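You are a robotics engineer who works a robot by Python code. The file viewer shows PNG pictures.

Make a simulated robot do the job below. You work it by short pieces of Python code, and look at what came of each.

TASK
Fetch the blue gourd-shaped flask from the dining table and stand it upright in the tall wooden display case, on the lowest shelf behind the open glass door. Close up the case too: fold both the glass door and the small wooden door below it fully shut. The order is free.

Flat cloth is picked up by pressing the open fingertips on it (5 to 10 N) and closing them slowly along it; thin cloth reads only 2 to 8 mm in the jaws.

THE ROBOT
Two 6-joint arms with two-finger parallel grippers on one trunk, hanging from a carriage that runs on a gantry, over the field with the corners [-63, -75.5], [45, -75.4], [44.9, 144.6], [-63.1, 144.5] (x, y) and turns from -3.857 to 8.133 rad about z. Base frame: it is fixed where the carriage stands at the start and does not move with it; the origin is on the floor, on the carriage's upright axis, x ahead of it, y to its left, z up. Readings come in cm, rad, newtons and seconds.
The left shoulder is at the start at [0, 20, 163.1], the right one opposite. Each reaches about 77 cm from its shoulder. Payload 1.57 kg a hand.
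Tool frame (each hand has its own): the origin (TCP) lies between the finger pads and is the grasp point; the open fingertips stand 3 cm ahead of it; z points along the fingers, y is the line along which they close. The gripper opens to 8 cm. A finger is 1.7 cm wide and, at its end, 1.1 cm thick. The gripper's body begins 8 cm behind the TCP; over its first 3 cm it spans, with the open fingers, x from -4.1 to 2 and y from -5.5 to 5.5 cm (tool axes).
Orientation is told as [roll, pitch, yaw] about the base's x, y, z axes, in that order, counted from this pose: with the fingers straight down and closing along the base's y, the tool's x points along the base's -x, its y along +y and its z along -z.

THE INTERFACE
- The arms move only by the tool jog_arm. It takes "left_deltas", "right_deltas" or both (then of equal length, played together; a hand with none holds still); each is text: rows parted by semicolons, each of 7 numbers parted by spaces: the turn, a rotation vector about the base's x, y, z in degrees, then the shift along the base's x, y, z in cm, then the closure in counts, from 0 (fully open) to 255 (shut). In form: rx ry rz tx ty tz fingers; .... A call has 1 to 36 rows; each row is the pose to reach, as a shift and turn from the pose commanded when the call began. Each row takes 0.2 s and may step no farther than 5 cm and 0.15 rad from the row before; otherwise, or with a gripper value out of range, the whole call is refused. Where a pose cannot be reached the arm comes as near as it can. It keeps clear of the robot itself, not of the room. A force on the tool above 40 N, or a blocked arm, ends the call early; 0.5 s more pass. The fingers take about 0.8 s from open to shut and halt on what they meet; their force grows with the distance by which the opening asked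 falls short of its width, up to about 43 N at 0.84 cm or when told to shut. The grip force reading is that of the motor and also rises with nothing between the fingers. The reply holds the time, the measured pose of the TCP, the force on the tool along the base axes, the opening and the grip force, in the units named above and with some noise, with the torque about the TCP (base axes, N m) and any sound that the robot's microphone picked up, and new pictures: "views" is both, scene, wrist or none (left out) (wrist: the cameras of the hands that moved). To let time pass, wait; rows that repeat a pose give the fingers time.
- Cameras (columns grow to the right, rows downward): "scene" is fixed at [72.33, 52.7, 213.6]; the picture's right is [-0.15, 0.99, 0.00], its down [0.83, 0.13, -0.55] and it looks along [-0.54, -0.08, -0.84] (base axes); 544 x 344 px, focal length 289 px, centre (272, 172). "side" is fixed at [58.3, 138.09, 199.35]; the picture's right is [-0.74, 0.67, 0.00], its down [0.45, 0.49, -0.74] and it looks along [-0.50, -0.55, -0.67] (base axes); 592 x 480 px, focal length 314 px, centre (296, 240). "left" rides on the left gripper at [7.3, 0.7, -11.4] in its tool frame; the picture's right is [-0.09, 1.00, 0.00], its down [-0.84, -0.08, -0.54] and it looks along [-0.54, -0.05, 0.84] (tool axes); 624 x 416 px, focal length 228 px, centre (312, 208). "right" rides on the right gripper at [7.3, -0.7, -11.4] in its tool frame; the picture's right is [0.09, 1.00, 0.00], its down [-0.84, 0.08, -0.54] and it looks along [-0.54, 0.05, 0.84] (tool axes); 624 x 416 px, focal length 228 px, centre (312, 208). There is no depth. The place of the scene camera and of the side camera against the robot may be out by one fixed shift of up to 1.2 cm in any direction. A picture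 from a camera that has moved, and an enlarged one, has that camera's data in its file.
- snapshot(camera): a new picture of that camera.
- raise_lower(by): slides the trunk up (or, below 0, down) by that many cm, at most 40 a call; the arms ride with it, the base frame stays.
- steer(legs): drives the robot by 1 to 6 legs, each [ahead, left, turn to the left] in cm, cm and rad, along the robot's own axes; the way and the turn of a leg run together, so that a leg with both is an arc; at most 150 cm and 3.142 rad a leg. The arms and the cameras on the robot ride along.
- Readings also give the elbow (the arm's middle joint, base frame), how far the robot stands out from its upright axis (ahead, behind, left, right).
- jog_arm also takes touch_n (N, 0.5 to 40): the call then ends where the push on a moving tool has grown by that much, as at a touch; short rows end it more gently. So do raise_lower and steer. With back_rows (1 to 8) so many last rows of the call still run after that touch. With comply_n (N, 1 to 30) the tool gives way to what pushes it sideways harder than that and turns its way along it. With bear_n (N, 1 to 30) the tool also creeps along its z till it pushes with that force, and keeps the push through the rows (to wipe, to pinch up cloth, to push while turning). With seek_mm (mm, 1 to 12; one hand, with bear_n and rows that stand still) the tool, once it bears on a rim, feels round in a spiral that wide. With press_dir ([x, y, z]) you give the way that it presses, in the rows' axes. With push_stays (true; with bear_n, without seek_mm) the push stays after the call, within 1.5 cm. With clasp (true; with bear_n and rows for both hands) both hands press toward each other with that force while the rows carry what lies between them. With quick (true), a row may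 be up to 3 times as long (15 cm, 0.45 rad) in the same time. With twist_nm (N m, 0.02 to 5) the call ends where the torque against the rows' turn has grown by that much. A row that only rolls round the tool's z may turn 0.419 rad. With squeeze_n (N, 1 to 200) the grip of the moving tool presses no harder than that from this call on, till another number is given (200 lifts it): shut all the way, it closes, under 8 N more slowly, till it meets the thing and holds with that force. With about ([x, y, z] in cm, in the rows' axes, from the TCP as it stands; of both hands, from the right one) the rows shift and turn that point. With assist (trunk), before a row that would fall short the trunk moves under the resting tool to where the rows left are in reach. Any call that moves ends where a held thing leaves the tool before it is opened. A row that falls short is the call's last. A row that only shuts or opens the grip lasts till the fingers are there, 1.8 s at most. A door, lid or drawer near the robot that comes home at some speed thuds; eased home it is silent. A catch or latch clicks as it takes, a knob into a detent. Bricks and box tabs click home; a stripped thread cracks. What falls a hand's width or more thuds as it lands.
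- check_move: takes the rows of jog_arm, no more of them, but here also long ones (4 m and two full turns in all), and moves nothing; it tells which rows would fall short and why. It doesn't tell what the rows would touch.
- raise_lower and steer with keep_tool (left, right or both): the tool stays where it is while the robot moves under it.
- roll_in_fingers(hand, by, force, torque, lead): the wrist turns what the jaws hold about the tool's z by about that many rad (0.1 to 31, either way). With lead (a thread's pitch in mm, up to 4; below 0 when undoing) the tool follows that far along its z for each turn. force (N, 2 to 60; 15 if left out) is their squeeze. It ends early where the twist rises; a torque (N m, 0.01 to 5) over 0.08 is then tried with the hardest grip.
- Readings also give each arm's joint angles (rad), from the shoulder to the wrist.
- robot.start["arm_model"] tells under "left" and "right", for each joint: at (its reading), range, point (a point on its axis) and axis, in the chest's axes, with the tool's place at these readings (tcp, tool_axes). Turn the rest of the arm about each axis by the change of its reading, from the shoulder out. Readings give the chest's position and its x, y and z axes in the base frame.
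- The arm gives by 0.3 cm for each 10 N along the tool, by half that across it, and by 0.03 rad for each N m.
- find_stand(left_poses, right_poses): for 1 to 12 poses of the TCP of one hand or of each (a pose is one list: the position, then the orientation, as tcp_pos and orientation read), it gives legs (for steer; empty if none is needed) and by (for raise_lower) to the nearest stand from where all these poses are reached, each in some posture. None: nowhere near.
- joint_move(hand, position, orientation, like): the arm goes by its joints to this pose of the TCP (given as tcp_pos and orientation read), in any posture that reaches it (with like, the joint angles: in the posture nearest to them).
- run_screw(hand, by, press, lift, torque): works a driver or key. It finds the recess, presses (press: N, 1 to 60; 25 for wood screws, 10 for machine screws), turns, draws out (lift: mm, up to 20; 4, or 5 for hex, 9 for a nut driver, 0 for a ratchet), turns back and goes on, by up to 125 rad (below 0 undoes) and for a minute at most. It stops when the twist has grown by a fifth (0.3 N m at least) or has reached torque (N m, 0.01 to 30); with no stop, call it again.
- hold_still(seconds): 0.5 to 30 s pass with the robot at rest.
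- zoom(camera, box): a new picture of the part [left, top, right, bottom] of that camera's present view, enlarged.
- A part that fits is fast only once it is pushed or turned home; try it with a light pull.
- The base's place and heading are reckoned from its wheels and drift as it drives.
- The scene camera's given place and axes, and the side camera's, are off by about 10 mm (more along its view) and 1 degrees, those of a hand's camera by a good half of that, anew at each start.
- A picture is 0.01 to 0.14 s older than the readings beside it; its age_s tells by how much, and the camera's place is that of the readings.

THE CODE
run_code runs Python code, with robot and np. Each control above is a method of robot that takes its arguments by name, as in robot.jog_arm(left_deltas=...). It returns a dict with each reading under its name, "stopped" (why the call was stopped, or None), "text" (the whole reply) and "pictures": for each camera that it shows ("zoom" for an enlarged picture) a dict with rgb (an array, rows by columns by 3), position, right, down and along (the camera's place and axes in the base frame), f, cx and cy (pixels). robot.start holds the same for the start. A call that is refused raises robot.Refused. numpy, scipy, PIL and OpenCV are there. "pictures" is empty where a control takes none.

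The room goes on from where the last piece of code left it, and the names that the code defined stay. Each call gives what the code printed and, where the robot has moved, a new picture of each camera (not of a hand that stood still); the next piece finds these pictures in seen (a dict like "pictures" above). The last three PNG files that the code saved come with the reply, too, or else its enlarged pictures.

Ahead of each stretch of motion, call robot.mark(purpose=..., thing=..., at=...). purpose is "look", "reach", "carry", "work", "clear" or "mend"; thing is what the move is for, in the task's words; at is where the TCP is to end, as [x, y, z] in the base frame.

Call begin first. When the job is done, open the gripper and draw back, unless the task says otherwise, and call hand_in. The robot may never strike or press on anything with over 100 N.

Request:
begin()

```text
The code runs in /workdir/runs/start0.
time_s: 0.0
left_tcp_pos: [22.98, 20.05, 99.98]
left_orientation: [0.001, -0.5, 0.0]
left_wrist_force: [-0.9, -0.3, 0.5]
left_moment: [0.02, 0.0, 0.01]
left_opening: 8.02
left_finger_force: 0.1
left_joint angles: [0.0, -0.347, 0.0, 1.44, 0.0, -0.592, 0.0]
left_elbow: [-7.47, 20.0, 133.55]
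right_tcp_pos: [27.38, 2.78, 100.03]
right_orientation: [0.0, -0.001, 0.0]
right_wrist_force: [-0.3, 0.5, -0.3]
right_moment: [0.03, 0.0, -0.02]
right_opening: 7.98
right_finger_force: 0.2
right_joint angles: [-0.693, 0.532, 0.0, 0.428, 0.0, -0.96, 0.693]
right_elbow: [13.97, -8.09, 138.78]
trunk travel left (down, up): [-63.1, 0.5]
robot x, y, heading: [-0.06, -0.23, 0.001]
stands out: [32.4, 13.2, 26.3, 28.8]
chest position: [-0.0, 0.02, 163.12]
chest axes: [[1.0, 0.0, 0.0], [0.0, 1.0, 0.0], [0.0, 0.0, 1.0]]
at 0 s; pictures: scene, right, left, side
```

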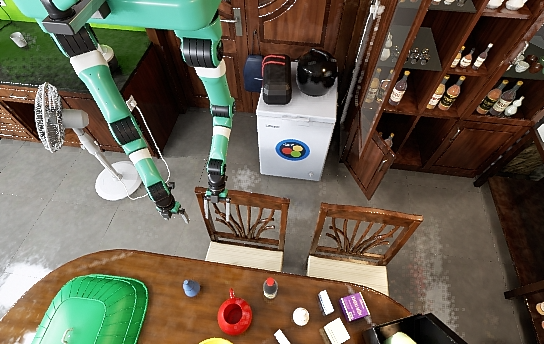

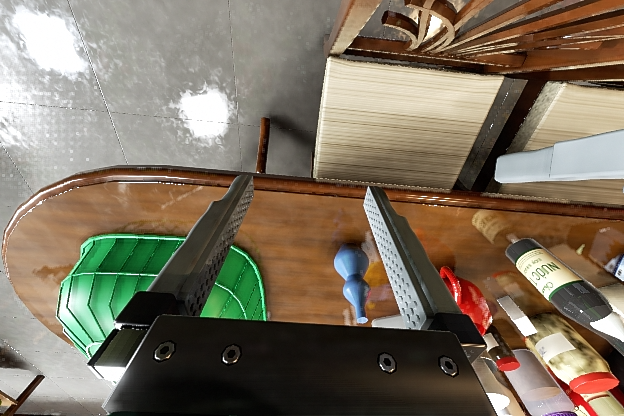

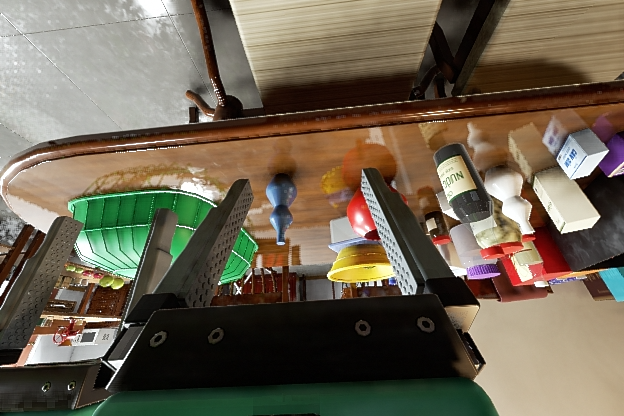

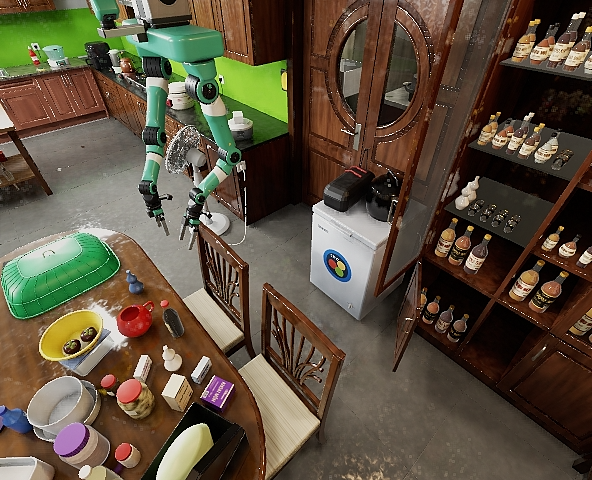

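```python
import numpy as np
from PIL import Image
print(robot.start.keys())
print(robot.start['arm_model'])
for k,v in robot.start['pictures'].items():
    print(k,{a:(b if a!='rgb' else b.shape) for a,b in v.items()})
def save(p,name,scale=1):
    im=Image.fromarray(p['rgb'])
    if scale!=1: im=im.resize((int(im.width*scale),int(im.height*scale)),Image.LANCZOS)
    im.save(name)
z1=robot.zoom(camera='side',box=[340,0,592,400])
z2=robot.zoom(camera='scene',box=[320,0,544,220])
print(z1['text'])
for z,n in((z1,'a.png'),(z2,'b.png')):
    p=z['pictures']['zoom']; print({a:(b if a!='rgb' else b.shape) for a,b in p.items()}); save(p,n,1.5)
```

```text
dict_keys(['stopped', 'text', 'time_s', 'left_tcp_pos', 'left_orientation', 'left_wrist_force', 'left_moment', 'left_opening', 'left_finger_force', 'left_joint angles', 'left_elbow', 'right_tcp_pos', 'right_orientation', 'right_wrist_force', 'right_moment', 'right_opening', 'right_finger_force', 'right_joint angles', 'right_elbow', 'trunk travel left (down, up)', 'robot x, y, heading', 'stands out', 'chest position', 'chest axes', 'pictures', 'arm_model'])
{'left': {'at': [0.0, -0.34802, 0.0, 1.43972, 0.0, -0.59167, -0.00017], 'range': [[-1.8675, 1.8675], [-1.15192, 2.16421], [0.0, 0.0], [0.03491, 2.56563], [-2.86234, 2.86234], [-0.95993, 2.00713], [-3.00197, 3.00197]], 'point': [[0.0, 19.96, 9.52], [0.0, 19.96, 0.0], [-3.1, 19.96, -8.54], [-7.19, 19.96, -29.61], [-2.05, 19.96, -36.05], [12.13, 19.96, -43.42], [15.49, 19.96, -49.56]], 'axis': [[0.0, 0.0, 1.0], [0.0, -1.0, 0.0], [0.0, 0.0, 0.0], [0.0, -1.0, 0.0], [-0.8874, 0.0, 0.461], [0.0001, -1.0, 0.0], [-0.4795, 0.0, 0.8776]], 'slides': [False, False, False, False, False, False, False], 'tcp': [22.92, 19.96, -63.16], 'tool_axes': [[-0.8776, 0.0001, -0.4795], [0.0001, 1.0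, 0.0001], [0.4795, 0.0, -0.8776]]}, 'right': {'at': [-0.69359, 0.5318, 0.0, 0.4283, 0.0, -0.95993, 0.69359], 'range': [[-1.8675, 1.8675], [-1.15192, 2.16421], [0.0, 0.0], [0.03491, 2.56563], [-2.86234, 2.86234], [-0.95993, 2.00713], [-3.00197, 3.00197]], 'point': [[0.0, -19.96, 9.52], [0.0, -19.96, 0.0], [3.54, -17.01, -7.83], [14.03, -8.3, -24.41], [17.29, -5.58, -31.46], [27.36, 2.79, -40.63], [27.36, 2.79, -47.63]], 'axis': [[0.0, 0.0, -1.0], [0.6393, -0.769, 0.0], [0.0, 0.0, 0.0], [0.6393, -0.769, 0.0], [0.63, 0.5237, -0.5734], [0.6393, -0.769, 0.0], [0.0001, 0.0001, -1.0]], 'slides': [False, False, False, False, False, False, False], 'tcp': [27.37, 2.79, -63.13], 'tool_axes': [[-1.0, 0.0, -0.0001], [0.0, 1.0, 0.0001], [0.0001, 0.0001, -1.0]]}}
scene {'position': array([ 72.33,  52.7 , 213.6 ]), 'right': array([-0.1496,  0.9887,  0.    ]), 'down': array([ 0.8287,  0.1254, -0.5454]), 'along': array([-0.5393, -0.0816, -0.8382]), 'f': 288.8, 'cx': 272.0, 'cy': 172.0, 'age_s': 0.071, 'rgb': (344, 544, 3)}
right {'position': array([ 19.99,   2.18, 111.34]), 'right': array([-0.0915,  0.9959, -0.0014]), 'down': array([0.8371, 0.0777, 0.5414]), 'along': array([ 0.5392,  0.0483, -0.8408]), 'f': 227.5, 'cx': 312.0, 'cy': 208.0, 'age_s': 0.044, 'rgb': (416, 624, 3)}
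left {'position': array([ 11.13,  20.54, 106.59]), 'right': array([0.0806, 0.9957, 0.0453]), 'down': array([ 0.474 , -0.0783,  0.8771]), 'along': array([ 0.8769, -0.0491, -0.4783]), 'f': 227.5, 'cx': 312.0, 'cy': 208.0, 'age_s': 0.03, 'rgb': (416, 624, 3)}
side {'position': array([ 58.3 , 138.09, 199.35]), 'right': array([-0.7387,  0.674 ,  0.    ]), 'down': array([ 0.4509,  0.4942, -0.7433]), 'along': array([-0.501 , -0.5491, -0.6689]), 'f': 314.2, 'cx': 296.0, 'cy': 240.0, 'age_s': 0.088, 'rgb': (480, 592, 3)}
1.20 times; it has an f, cx and cy of its own
{'position': array([ 58.3 , 138.09, 199.35]), 'right': array([-0.7387,  0.674 ,  0.    ]), 'down': array([ 0.4509,  0.4942, -0.7433]), 'along': array([-0.501 , -0.5491, -0.6689]), 'f': 377.0, 'cx': 236.8, 'cy': 288.0, 'age_s': 0.088, 'rgb': (480, 592, 3)}
{'position': array([ 72.33,  52.7 , 213.6 ]), 'right': array([-0.1496,  0.9887,  0.    ]), 'down': array([ 0.8287,  0.1254, -0.5454]), 'along': array([-0.5393, -0.0816, -0.8382]), 'f': 451.6, 'cx': 118.7, 'cy': 268.9, 'age_s': 0.071, 'rgb': (344, 544, 3)}
at 0 s; pictures: a.png, b.png
```

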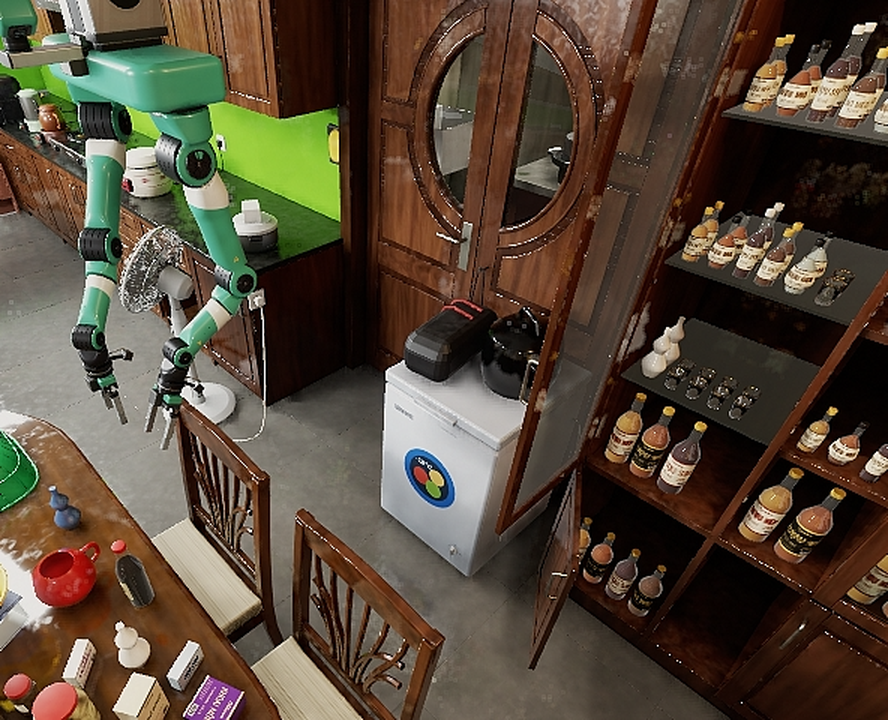

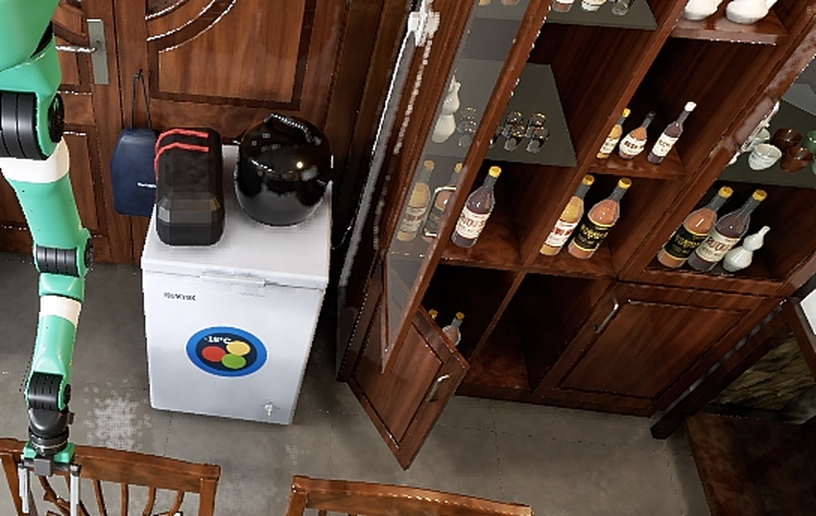

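```python
def ray(p,u,v):
    d=p['along']+p['right']*(u-p['cx'])/p['f']+p['down']*(v-p['cy'])/p['f']
    return np.array(p['position'],float), d/np.linalg.norm(d)
def onz(p,u,v,z):
    o,d=ray(p,u,v); return o+d*(z-o[2])/d[2]
def onplane(p,u,v,p0,n):
    o,d=ray(p,u,v); n=np.array(n,float); return o+d*np.dot(np.array(p0)-o,n)/np.dot(d,n)
def tri(*obs):
    A=np.zeros((3,3));b=np.zeros(3)
    rs=[ray(*o) for o in obs]
    for o,d in rs:
        M=np.eye(3)-np.outer(d,d);A+=M;b+=M@o
    x=np.linalg.solve(A,b)
    return x,[round(float(np.linalg.norm(np.cross(x-o,d))),2) for o,d in rs]
def proj(p,x):
    d=np.array(x,float)-p['position']; z=d@p['along']
    return np.array([p['cx']+p['f']*(d@p['right'])/z,p['cy']+p['f']*(d@p['down'])/z])
def Z(cam,box,name=None,scale=1.5):
    p=robot.zoom(camera=cam,box=box)['pictures']['zoom']
    if scale!=1:
        im=Image.fromarray(p['rgb']); im=im.resize((int(im.width*scale),int(im.height*scale)),Image.LANCZOS)
        p=dict(p); p['rgb']=np.array(im); p['f']*=scale;p['cx']*=scale;p['cy']*=scale
    if name: Image.fromarray(p['rgb']).save(name)
    return p
np.set_printoptions(precision=2,suppress=True)
S0=robot.start['pictures']
sA=Z('side',[370,190,560,390],'a.png',2)
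cA=Z('scene',[330,50,490,210],'b.png',2)
sB=Z('side',[370,0,592,240],'c.png',2)
```

```text
at 0 s; pictures: a.png, b.png, c.png
```

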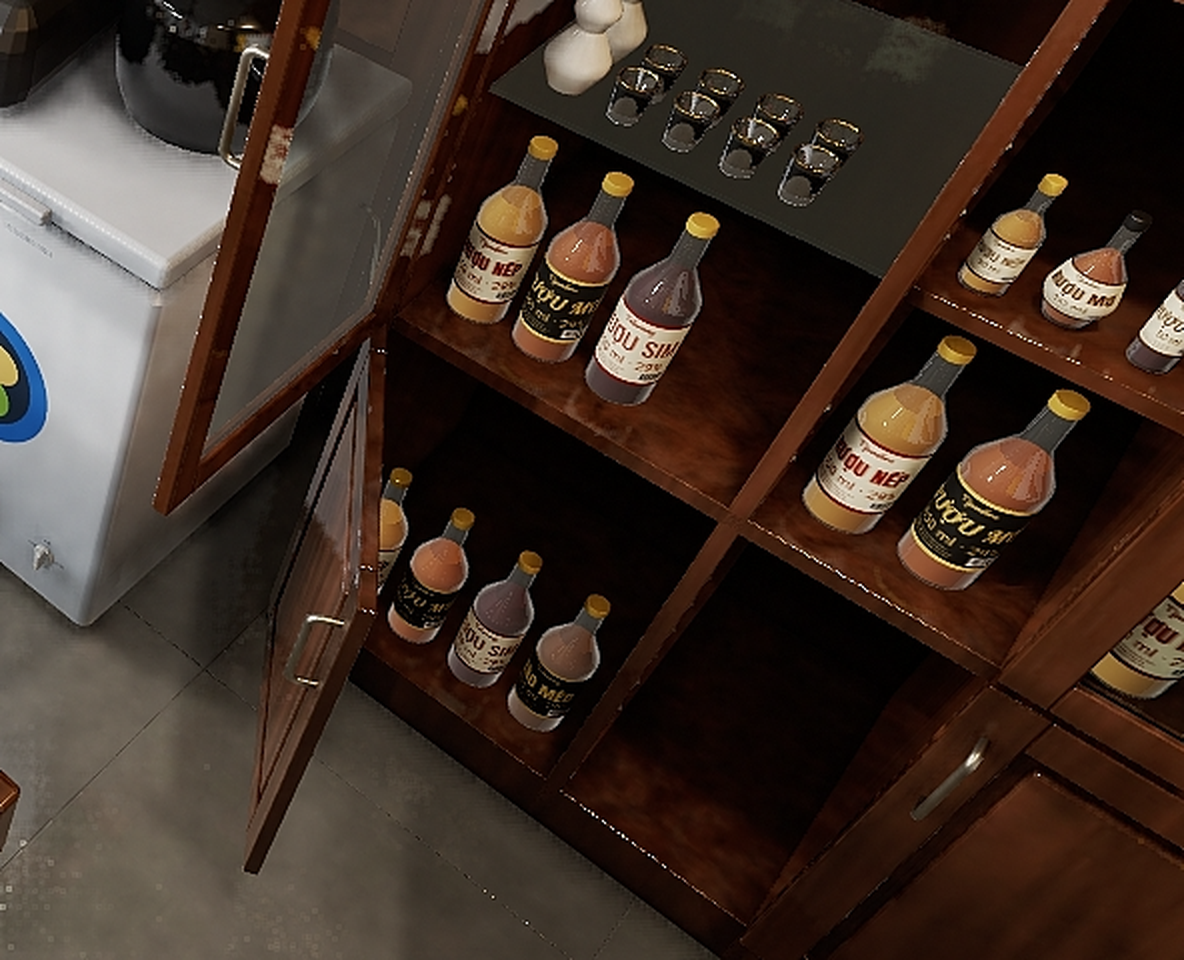

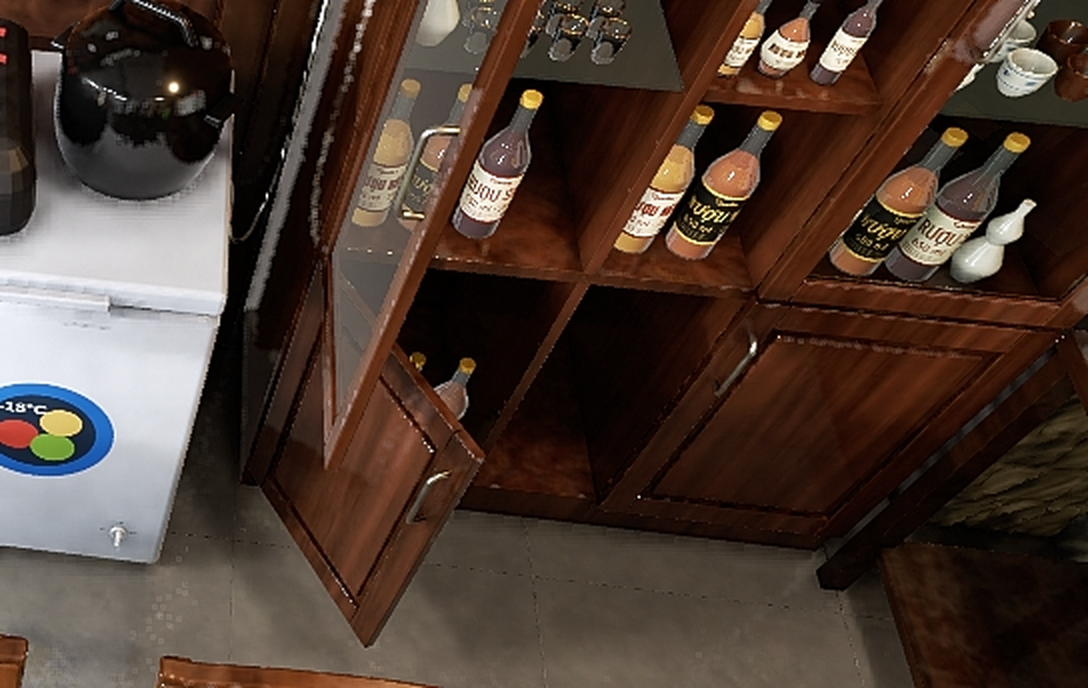

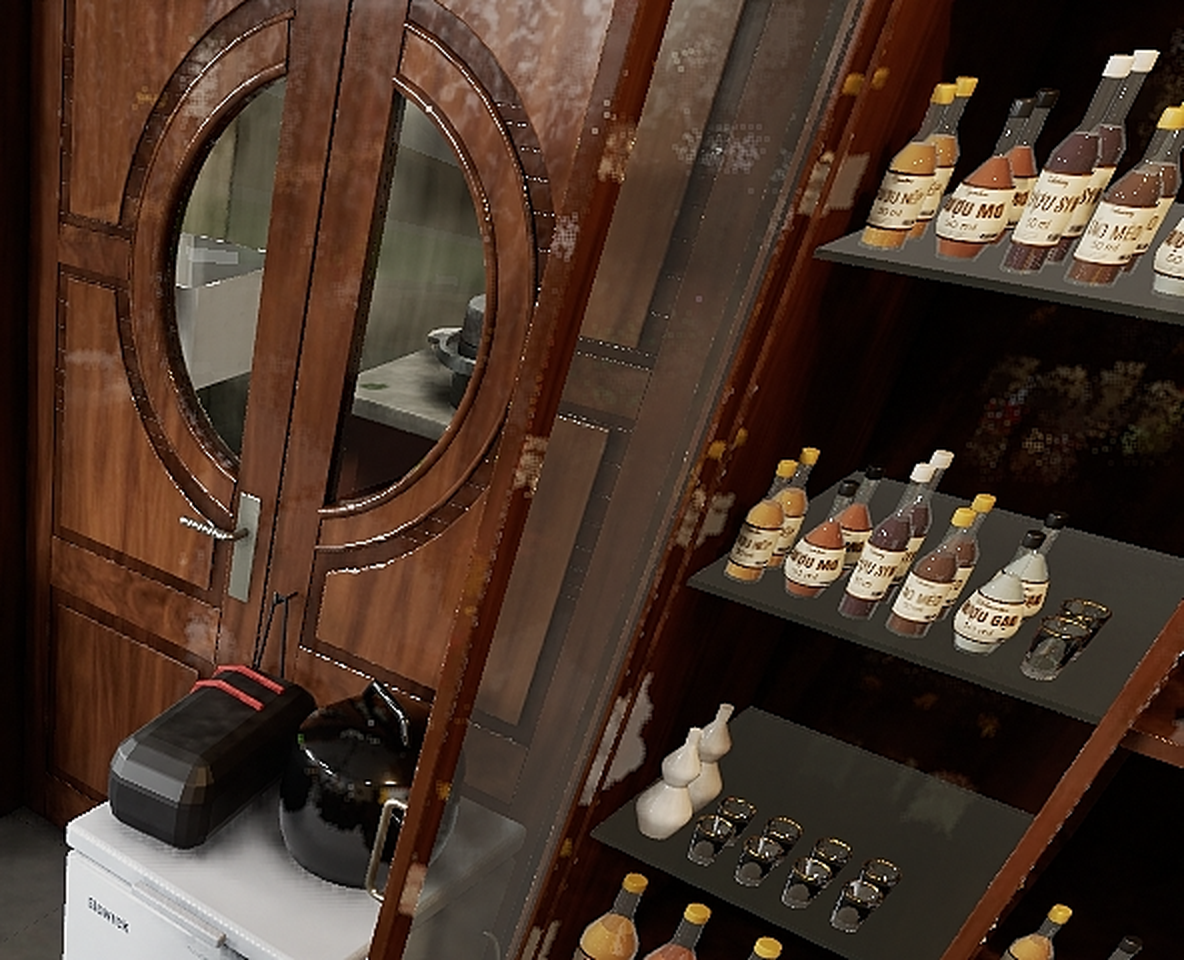

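```python
pts={
'glass door bottom free corner':((165,513),(331,468)),
'small door top free corner':((369,610),(482,455)),
'small door bottom free':((253,872),(368,645)),
'shelf/divider junction':((735,520),(588,278)),
'right junction':((998,680),(755,297)),
'bottle3 cap':((702,224),(532,97)),
'bottle2 cap':((617,183),(465,90)),
'bottle1 cap':((543,147),(410,86)),
'mid cap1':((957,348),(703,114)),
'mid cap2':((1069,403),(770,120)),
'glass handle top':((252,48),(425,133)),
'glass handle bottom':((225,155),(403,211)),
'small handle top':((313,620),(432,480)),
'small handle bot':((290,675),(410,518)),
'hinge shelf':((380,320),(325,255)),
'right door handle top':((984,742),(753,338)),
'freezer tap':((42,553),(118,535)),
'freezer corner':((163,285),(222,312)),
'freezer bottom':((85,625),(155,562)),
'bottom mid right':((745,925),(597,500)),
}
for k,(a,b) in pts.items():
    print(k,*tri((sA,*a),(cA,*b)))
f1=Z('side',[105,255,165,315],'a.png',1.5)
f2=Z('scene',[160,260,220,320],'b.png',1.5)
f3=Z('right',[310,230,410,330],'c.png',1.5)
```

```text
glass door bottom free corner [-39.86  91.3   68.32] [0.74, 0.74]
small door top free corner [-45.05 112.85  68.69] [0.62, 0.62]
small door bottom free [-45.39 112.9    9.91] [1.14, 1.14]
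shelf/divider junction [-84.63 133.06  67.92] [0.79, 0.79]
right junction [-83.84 158.61  68.14] [0.61, 0.61]
bottle3 cap [-93.73 115.35  93.62] [0.6, 0.6]
bottle2 cap [-94.95 105.93  92.8 ] [0.57, 0.57]
bottle1 cap [-94.05  97.61  93.34] [0.65, 0.65]
mid cap1 [-93.39 139.8   93.76] [0.63, 0.63]
mid cap2 [-93.48 149.3   93.68] [0.57, 0.57]
glass handle top [-42.05  86.82 125.55] [0.63, 0.63]
glass handle bottom [-40.97  87.47 115.23] [0.35, 0.35]
small handle top [-45.21 108.11  61.36] [0.74, 0.74]
small handle bot [-45.27 108.07  50.75] [0.65, 0.65]
hinge shelf [-83.12  91.08  68.28] [0.79, 0.79]
right door handle top [-81.06 160.87  62.3 ] [0.89, 0.89]
freezer tap [-58.94  65.08  16.22] [1.56, 1.56]
freezer corner [-60.6   73.65  76.24] [0.93, 0.93]
freezer bottom [-60.93  73.47   5.11] [1.5, 1.5]
bottom mid right [-83.2  157.79  12.25] [1.07, 1.07]
at 0 s; pictures: a.png, b.png, c.png
```

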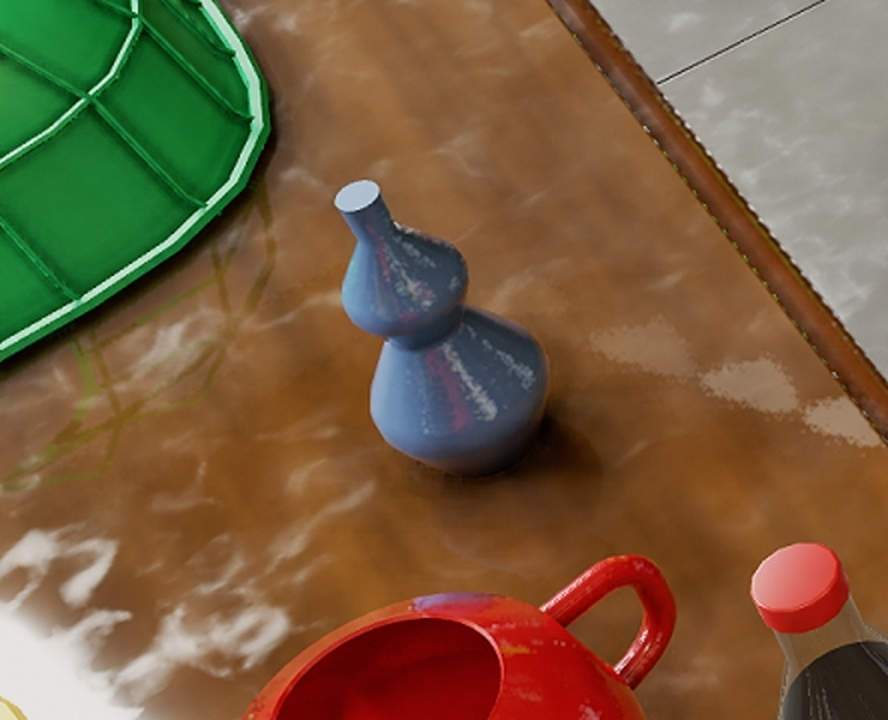

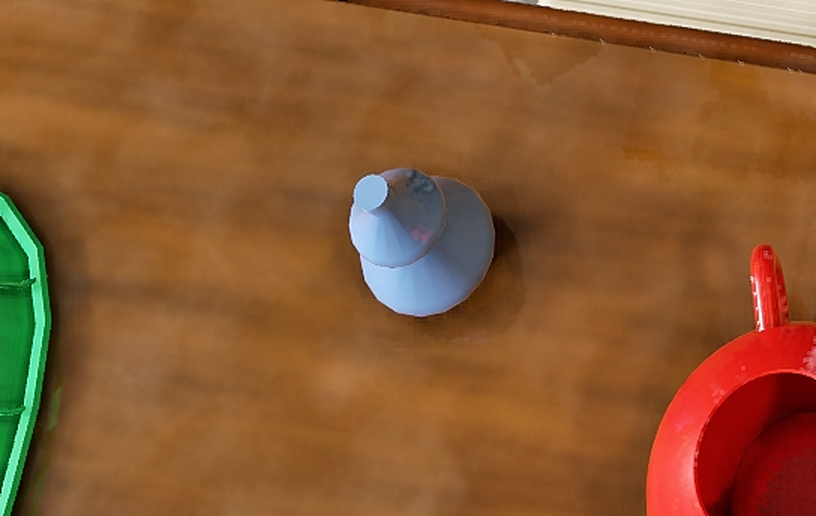

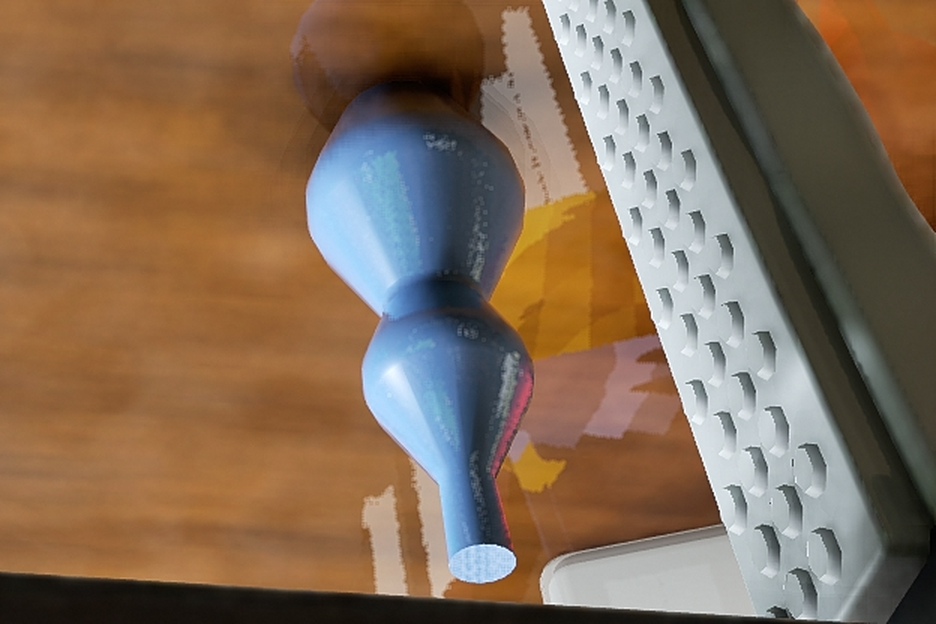

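```python
f4=Z('left',[240,155,330,255],'a.png',1.5)
print(tri((f1,357,196),(f2,371,192)))
print(tri((f1,357,196),(f2,371,192),(f3,482,563)))
print(tri((f1,357,196),(f3,482,563)))
print(tri((f2,371,192),(f3,482,563)))
g1=Z('side',[0,200,360,480],'b.png',2)
g2=Z('scene',[130,160,440,344],'c.png',2)
```

```text
(array([50.62, 14.37, 92.25]), [1.05, 1.05])
(array([50.79, 13.39, 91.7 ]), [1.24, 1.19, 1.1])
(array([50.01, 12.7 , 92.04]), [0.85, 0.85])
(array([51.84, 13.49, 91.35]), [0.81, 0.81])
at 0 s; pictures: a.png, b.png, c.png
```

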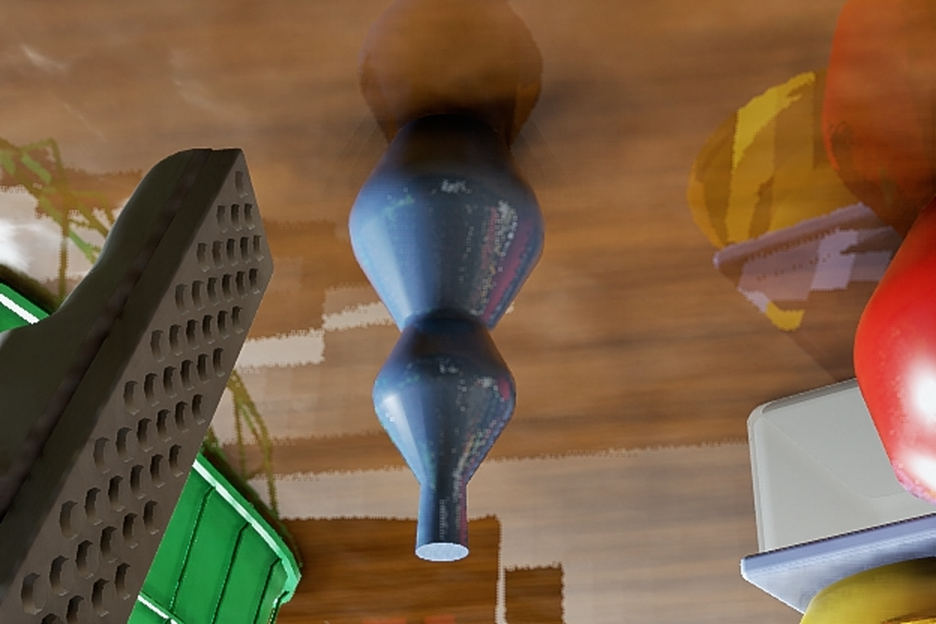

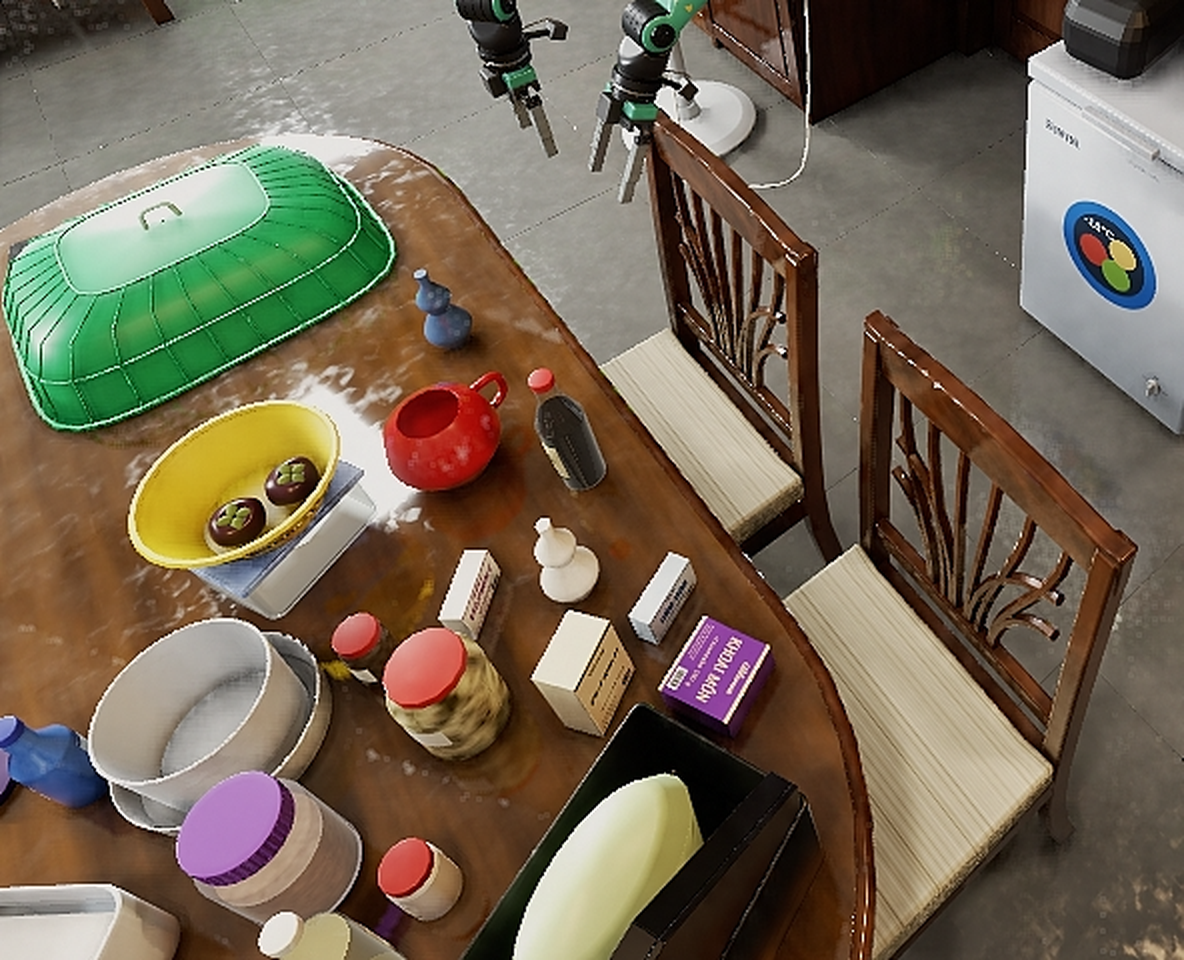

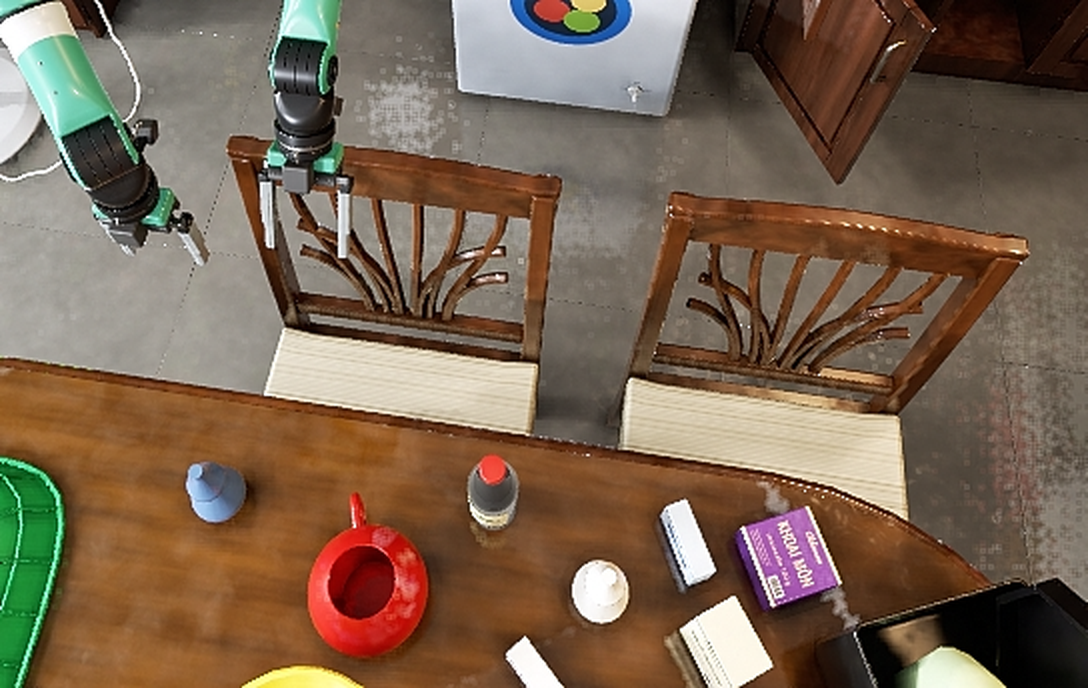

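```python
print('hand cams',tri((f3,482,563),(f4,442,551)))
print('all',tri((f1,357,196),(f2,371,192),(f3,482,563),(f4,442,551)))
print('big bulb',tri((f3,416,203),(f4,447,228)), tri((f1,459,387),(f2,427,246)), tri((f3,416,203),(f4,447,228),(f1,459,387),(f2,427,246)))
print('small bulb',tri((f3,448,372),(f4,445,395)), tri((f1,405,283),(f2,397,218)), tri((f3,448,372),(f4,445,395),(f1,405,283),(f2,397,218)))
ax=np.array([50.8,13.4])
def prof(p,pl,pr):
    # tangent rays: distance to the axis, height
    out=[]
    for u,v in (pl,pr):
        o,d=ray(p,u,v); t=np.dot(ax-o[:2],d[:2])/np.dot(d[:2],d[:2]); x=o+d*t
        out.append(x)
    return 'w %.2f z %.2f'%(np.linalg.norm((out[0]-out[1])[:2]),(out[0][2]+out[1][2])/2), ((out[0]+out[1])/2)[:2]
print('left cam')
for n,a,b in (('base',(392,140),(507,140)),('bulb',(350,228),(544,228)),('waist',(401,330),(490,330)),('b2',(374,395),(516,395)),('neck',(420,483),(467,483)),('top',(416,551),(468,551))):
    print(n,prof(f4,a,b))
print('right cam')
for n,a,b in (('base',(345,115),(465,115)),('bulb',(306,203),(526,203)),('waist',(383,315),(490,303)),('b2',(362,372),(534,372)),('neck',(440,483),(496,478)),('top',(448,563),(516,563))):
    print(n,prof(f3,a,b))
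for k,(a,b) in {'chair1 L':((660,118),(234,143)),'chair1 R':((808,254),(553,183)),'chair2 L':((877,320),(679,200)),'chair2 R':((1125,545),(1017,246)),'sauce cap':((541,378),(492,468)),'white gourd':((543,522),(607,576)),'teapot':((430,412),(362,582)),
 'ltip':((625,200),(345,256)),'ltip2':((596,170),(271,247)),'rtip':((553,154),(201,263))}.items():
    print(k,*tri((g1,*a),(g2,*b)))
print(onz(g2,100,373,76),onz(g2,500,430,76))
h=Z('side',[0,380,100,480],'a.png',1)
```

```text
hand cams (array([50.87, 12.28, 92.08]), [0.23, 0.23])
all (array([50.7 , 13.03, 91.72]), [1.2, 1.51, 0.86, 0.83])
big bulb (array([50.66, 12.31, 80.85]), [0.28, 0.28]) (array([50.69, 14.4 , 80.91]), [1.14, 1.14]) (array([50.81, 13.05, 80.24]), [0.76, 0.95, 1.32, 1.54])
small bulb (array([50.68, 12.3 , 86.96]), [0.19, 0.19]) (array([50.65, 14.38, 87.18]), [1.13, 1.13]) (array([50.72, 13.03, 86.5 ]), [0.74, 0.86, 1.27, 1.55])
left cam
base ('w 3.94 z 77.09', array([50.46, 12.24]))
bulb ('w 6.38 z 80.79', array([50.3 , 12.28]))
waist ('w 2.83 z 84.54', array([50.5 , 12.23]))
b2 ('w 4.39 z 86.89', array([50.44, 12.28]))
neck ('w 1.41 z 89.81', array([50.55, 12.25]))
top ('w 1.52 z 91.97', array([50.54, 12.25]))
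right cam
base ('w 3.78 z 77.08', array([50.94, 12.65]))
bulb ('w 6.43 z 81.07', array([50.81, 12.36]))
waist ('w 2.97 z 84.82', array([51.03, 12.48]))
b2 ('w 4.45 z 86.95', array([50.97, 12.42]))
neck ('w 1.38 z 90.04', array([51.1 , 12.46]))
top ('w 1.56 z 92.18', array([51.1 , 12.41]))
chair1 L [ 8.17  6.06 91.96] [0.79, 0.79]
chair1 R [ 9.76 50.52 95.58] [0.68, 0.68]
chair2 L [10.46 66.83 96.7 ] [0.59, 0.59]
chair2 R [ 10.61 108.7   97.21] [0.77, 0.77]
sauce cap [46.7  48.15 98.56] [0.86, 0.86]
white gourd [54.62 61.91 93.  ] [0.92, 0.92]
teapot [58.53 35.33 89.23] [1.16, 1.16]
ltip [24.29 26.4  97.78] [1.1, 1.1]
ltip2 [24.09 16.8  96.94] [1.16, 1.16]
rtip [27.17  8.64 96.53] [1.29, 1.29]
[38.45 -7.47 76.  ] [37.8  47.69 76.  ]
at 0 s; pictures: a.png
```

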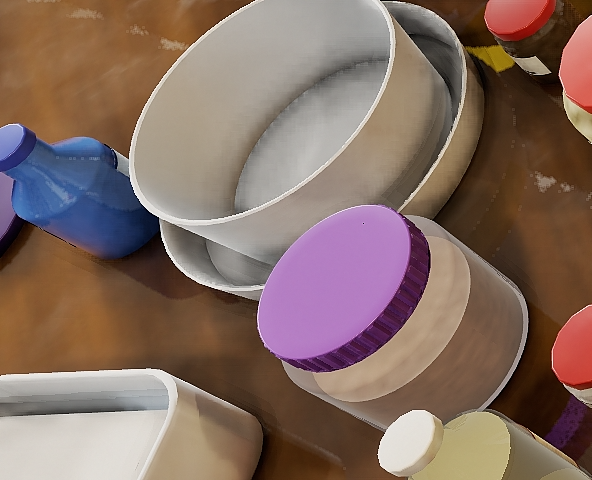

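```python
from scipy.spatial.transform import Rotation as Rot
from scipy.optimize import least_squares
AM=robot.start['arm_model']
R0=np.diag([-1.,1,-1])
def Rof(rpy): return Rot.from_euler('xyz',rpy).as_matrix()@R0
def rpyof(R): return Rot.from_matrix(R@R0.T).as_euler('xyz')
def Rz(a): return Rot.from_euler('z',a).as_matrix()
def fk(h,q):
    m=AM[h]; R=np.eye(3); t=np.zeros(3); P=[]
    for i in range(7):
        p=np.array(m['point'][i]); a=np.array(m['axis'][i])
        P.append(R@p+t)
        if np.linalg.norm(a)<.5: continue
        Ri=Rot.from_rotvec(a/np.linalg.norm(a)*(q[i]-m['at'][i])).as_matrix()
        t=t+R@(p-Ri@p); R=R@Ri
    return R@np.array(m['tcp'])+t, R@np.array(m['tool_axes']).T, np.array(P)
IDX=[0,1,3,4,5,6]
def ik(h,pos,R,stand,q0):
    # stand=(x,y,heading,zs)
    c=np.array([stand[0],stand[1],stand[3]]); B=Rz(stand[2])
    p=B.T@(np.array(pos,float)-c); Rl=B.T@R
    rg=np.array(AM[h]['range'])[IDX]
    def full(x):
        q=np.zeros(7); q[IDX]=x; return q
    def res(x):
        a,b,_=fk(h,full(x)); return np.r_[a-p,20*Rot.from_matrix(b@Rl.T).as_rotvec()]
    s=least_squares(res,np.clip(np.array(q0)[IDX],rg[:,0]+1e-3,rg[:,1]-1e-3),bounds=(rg[:,0],rg[:,1]))
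    q=full(s.x); P=fk(h,q)[2]@B.T+c
    return q,np.linalg.norm(s.fun),P
qL=np.array(robot.start['left_joint angles']); qR=np.array(robot.start['right_joint angles'])
print(fk('left',qL)[:2])
for xs in (0,10,20):
  for zs in (130,134,138,142):
    out=[]
    for pos in ((50.75,12.3,84.6),(42,12.3,88.7)):
        q,e,P=ik('left',pos,Rof([0,-1.1,0]),(xs,0,0,zs),qL)
        print(xs,zs,pos,q,round(e,2),'elb',P[3],'wr',P[5])
a=Z('scene',[424,100,544,344],'a.png',2)
b=Z('side',[60,0,280,260],'b.png',2)
c=Z('scene',[340,0,500,100],'c.png',2)
```

```text
(array([ 22.99,  19.96, -63.13]), array([[-0.88, -0.  ,  0.48],
       [-0.  ,  1.  , -0.  ],
       [-0.48,  0.  , -0.88]]))
0 130 (50.75, 12.3, 84.6) [-0.24  0.18  0.    1.28 -0.55 -0.43  0.62] 0.0 elb [  8.4   17.86 100.79] wr [30.7 12.3 94.8]
0 130 (42, 12.3, 88.7) [-0.34 -0.13  0.    1.81 -0.49 -0.67  0.56] 0.0 elb [-0.47 20.12 99.53] wr [21.95 12.3  98.9 ]
0 134 (50.75, 12.3, 84.6) [-0.24  0.24  0.    1.02 -0.93 -0.27  1.03] 0.0 elb [ 10.05  17.45 105.35] wr [30.7 12.3 94.8]
0 134 (42, 12.3, 88.7) [-0.34 -0.11  0.    1.63 -0.62 -0.53  0.71] 0.0 elb [ -0.04  19.98 103.53] wr [21.95 12.3  98.9 ]
0 138 (50.75, 12.3, 84.6) [-0.24  0.38  0.    0.57 -2.12 -0.26  2.25] 0.0 elb [ 13.99  16.47 111.16] wr [30.7  12.3  94.81]
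0 138 (42, 12.3, 88.7) [-0.34 -0.07  0.    1.41 -0.87 -0.39  0.99] 0.0 elb [  1.07  19.59 107.55] wr [21.95 12.3  98.9 ]
0 142 (50.75, 12.3, 84.6) [-0.23  0.5   0.    0.25  0.58  0.34 -0.44] 2.29 elb [ 16.92  15.98 116.97] wr [30.1  12.87 97.47]
0 142 (42, 12.3, 88.7) [-0.34 -0.    0.    1.15 -1.36 -0.31  1.5 ] 0.0 elb [  3.06  18.89 111.7 ] wr [21.95 12.31 98.9 ]
10 130 (50.75, 12.3, 84.6) [-0.35 -0.15  0.    1.66 -0.65 -0.53  0.75] 0.0 elb [ 8.88 20.38 99.55] wr [30.7 12.3 94.8]
10 130 (42, 12.3, 88.7) [-0.57 -0.43  0.    2.05 -0.77 -0.76  0.9 ] 0.0 elb [  2.04  25.06 101.04] wr [21.95 12.3  98.9 ]
10 134 (50.75, 12.3, 84.6) [-0.35 -0.11  0.    1.45 -0.9  -0.41  1.02] 0.0 elb [  9.98  19.97 103.53] wr [30.7 12.3 94.8]
10 134 (42, 12.3, 88.7) [-0.57 -0.4   0.    1.86 -0.92 -0.65  1.09] 0.0 elb [  2.59  24.71 104.83] wr [21.95 12.3  98.9 ]
10 138 (50.75, 12.3, 84.6) [-0.35 -0.04  0.    1.19 -1.36 -0.32  1.52] 0.0 elb [ 11.94  19.24 107.6 ] wr [30.7  12.31 94.8 ]
10 138 (42, 12.3, 88.7) [-0.57 -0.36  0.    1.66 -1.12 -0.56  1.33] 0.0 elb [  3.65  24.03 108.48] wr [21.95 12.3  98.9 ]
10 142 (50.75, 12.3, 84.6) [-0.35  0.08  0.    0.82 -2.06 -0.36  2.26] 0.0 elb [ 15.42  17.96 112.08] wr [30.7  12.3  94.81]
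10 142 (42, 12.3, 88.7) [-0.57 -0.29  0.    1.42 -1.39 -0.51  1.65] 0.0 elb [  5.3   22.97 112.05] wr [21.95 12.31 98.91]
20 130 (50.75, 12.3, 84.6) [-0.62 -0.43  0.    1.88 -0.97 -0.68  1.16] 0.0 elb [ 12.08  25.63 101.13] wr [30.7 12.3 94.8]
20 130 (42, 12.3, 88.7) [-1.01 -0.7   0.    2.17 -1.05 -0.96  1.38] 2.03 elb [ 11.02  34.33 104.68] wr [23.24 14.78 98.99]
20 134 (50.75, 12.3, 84.6) [-0.62 -0.39  0.    1.67 -1.16 -0.6   1.39] 0.0 elb [ 13.15  24.86 104.72] wr [30.7 12.3 94.8]
20 134 (42, 12.3, 88.7) [-1.07 -0.65  0.    1.98 -1.13 -0.96  1.55] 1.7 elb [ 12.46  33.61 107.82] wr [23.15 14.27 99.13]
20 138 (50.75, 12.3, 84.6) [-0.62 -0.32  0.    1.43 -1.41 -0.55  1.69] 0.0 elb [ 14.76  23.71 108.22] wr [30.7  12.31 94.81]
20 138 (42, 12.3, 88.7) [-1.11 -0.58  0.    1.78 -1.22 -0.96  1.72] 1.41 elb [ 13.87  32.39 110.86] wr [23.03 13.83 99.2 ]
20 142 (50.75, 12.3, 84.6) [-0.62 -0.22  0.    1.14  1.42  0.55 -1.08] 0.0 elb [ 17.16  21.99 111.73] wr [30.7 12.3 94.8]
20 142 (42, 12.3, 88.7) [-1.32 -0.47  0.    1.52  1.89  1.14 -1.18] 0.0 elb [ 17.33  30.44 113.51] wr [21.95 12.3  98.9 ]
at 0 s; pictures: a.png, b.png, c.png
```

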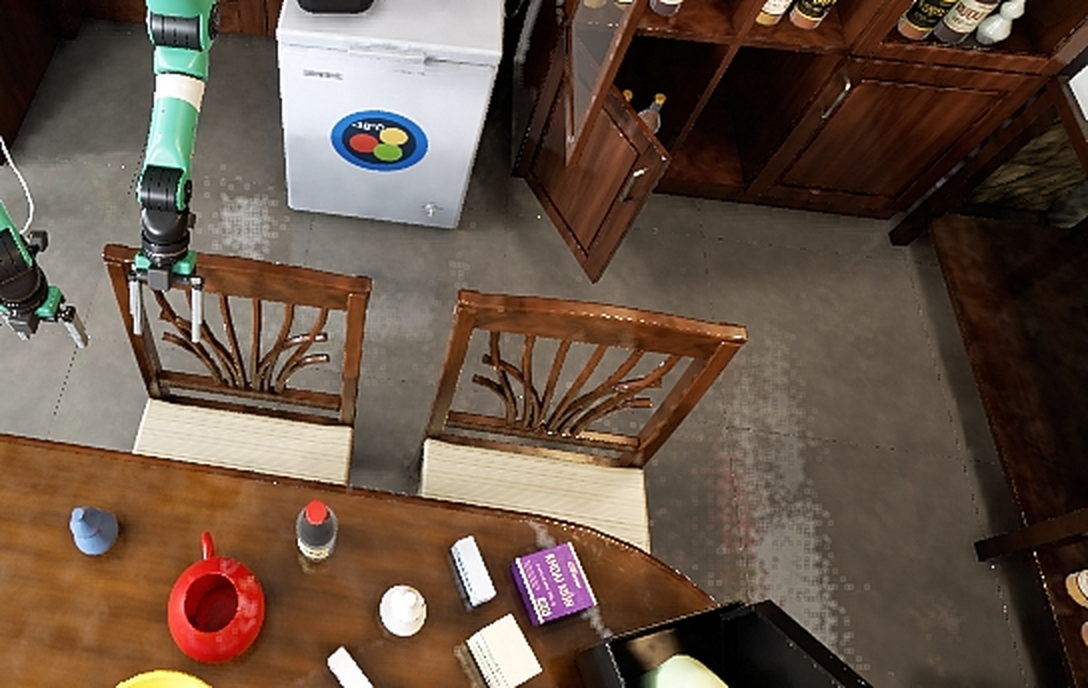

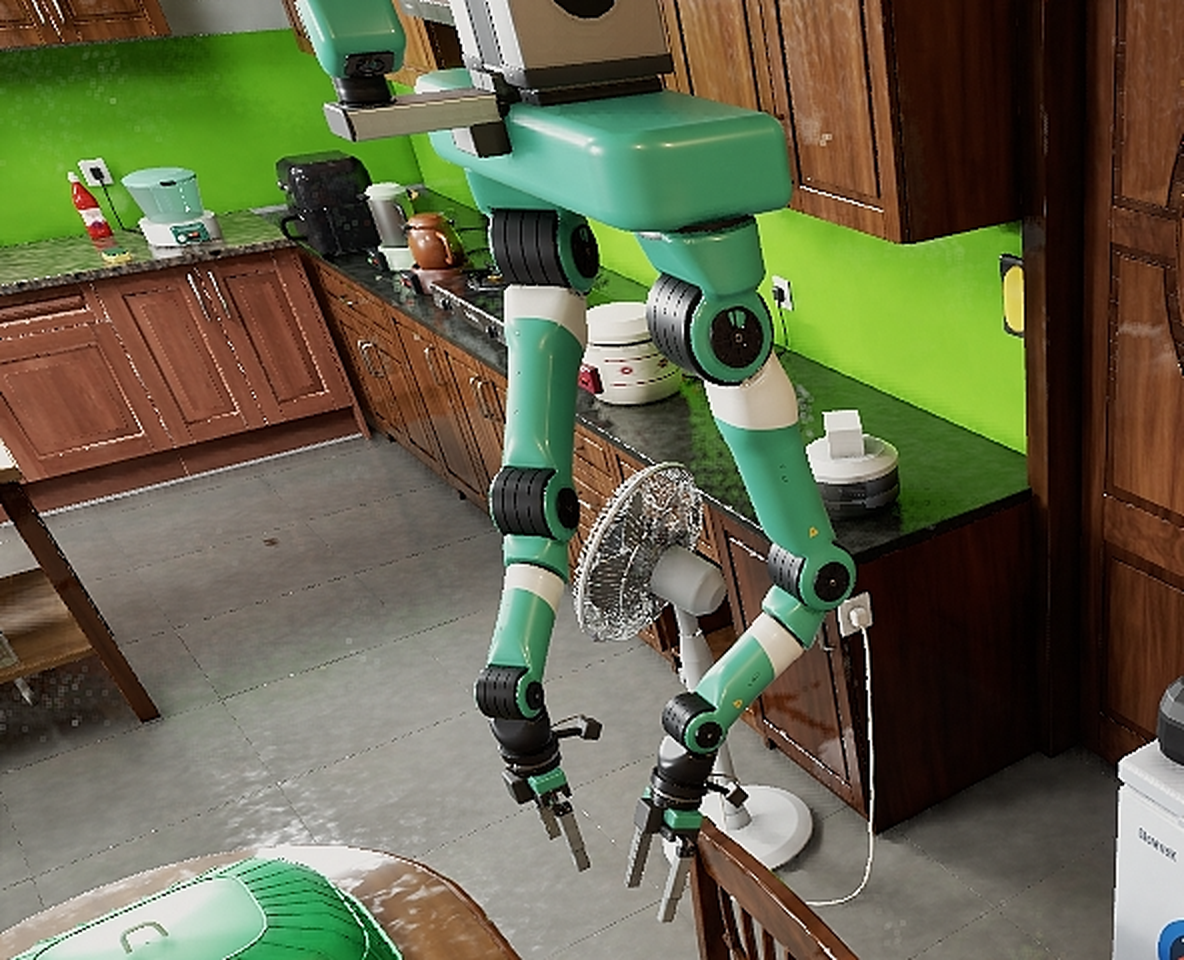

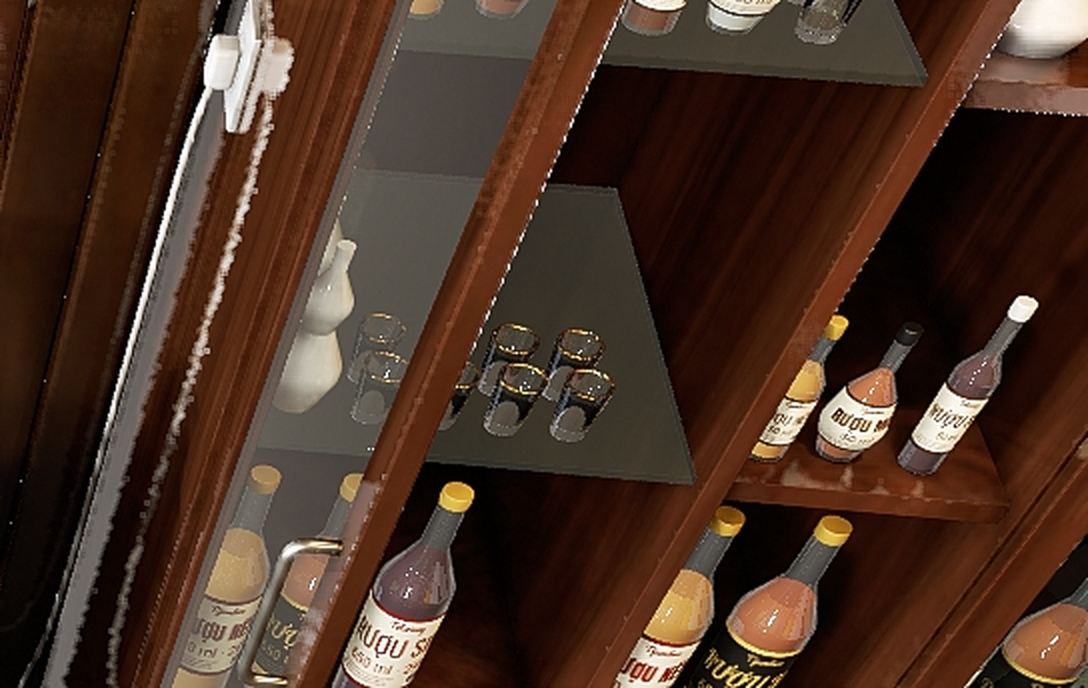

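```python
print('bracket front',onplane(b,340,120,(0,2,0),(0,1,0)),'head front',onplane(b,285,10,(0,3,0),(0,1,0)),onplane(b,330,70,(0,3,0),(0,1,0)))
for uv in ((625,150),(625,228),(785,120),(790,205)): print('chest',onplane(b,*uv,(0,28,0),(0,1,0)))
print('elbow proj',proj(b,(-7.47,20,133.55)),'shoulder',proj(b,(0,20,163.1)),'wrist',proj(b,(12.13,20,119.7)))
print('R elbow',proj(b,(13.97,-8.09,138.78)),proj(b,(27.36,2.79,122.5)))
print('px/cm at elbow',b['f']/np.dot(np.array((-7.47,20,133.55))-b['position'],b['along']))
print('glass shelf', tri((sA,490,92),(c,250,448)), onplane(c,694,483,(-87,0,0),(1,0,0)))
print('shot glass',tri((sA,797,192),(c,568,432)))
print('bench',onz(a,935,218,45),onz(a,900,243,0),onz(a,985,555,0))
r1=Z('right',[280,0,560,187],'a.png',1.5)
s1=Z('side',[180,210,270,290],'b.png',1.5)
c1=Z('scene',[185,175,305,250],'c.png',1.5)
```

```text
bracket front [ 22.27   2.   180.61] head front [ 23.83   3.   188.76] [ 21.93   3.   184.41]
chest [  7.7   28.   179.86]
chest [  9.24  28.   174.17]
chest [ -8.32  28.   180.4 ]
chest [ -7.63  28.   173.62]
elbow proj [803.55 566.3 ] shoulder [699.03 320.39] wrist [683.65 722.17]
R elbow [523.58 503.23] [495.79 691.55]
px/cm at elbow 8.180097021451084
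glass shelf (array([-84.59,  92.99, 103.06]), [0.74, 0.74]) [-87.   132.05 101.1 ]
shot glass (array([-92.02, 121.56, 102.6 ]), [0.86, 0.86])
bench [-54.25 185.1   45.  ] [-77.06 207.65   0.  ] [ 12.05 207.58   0.  ]
at 0 s; pictures: a.png, b.png, c.png
```

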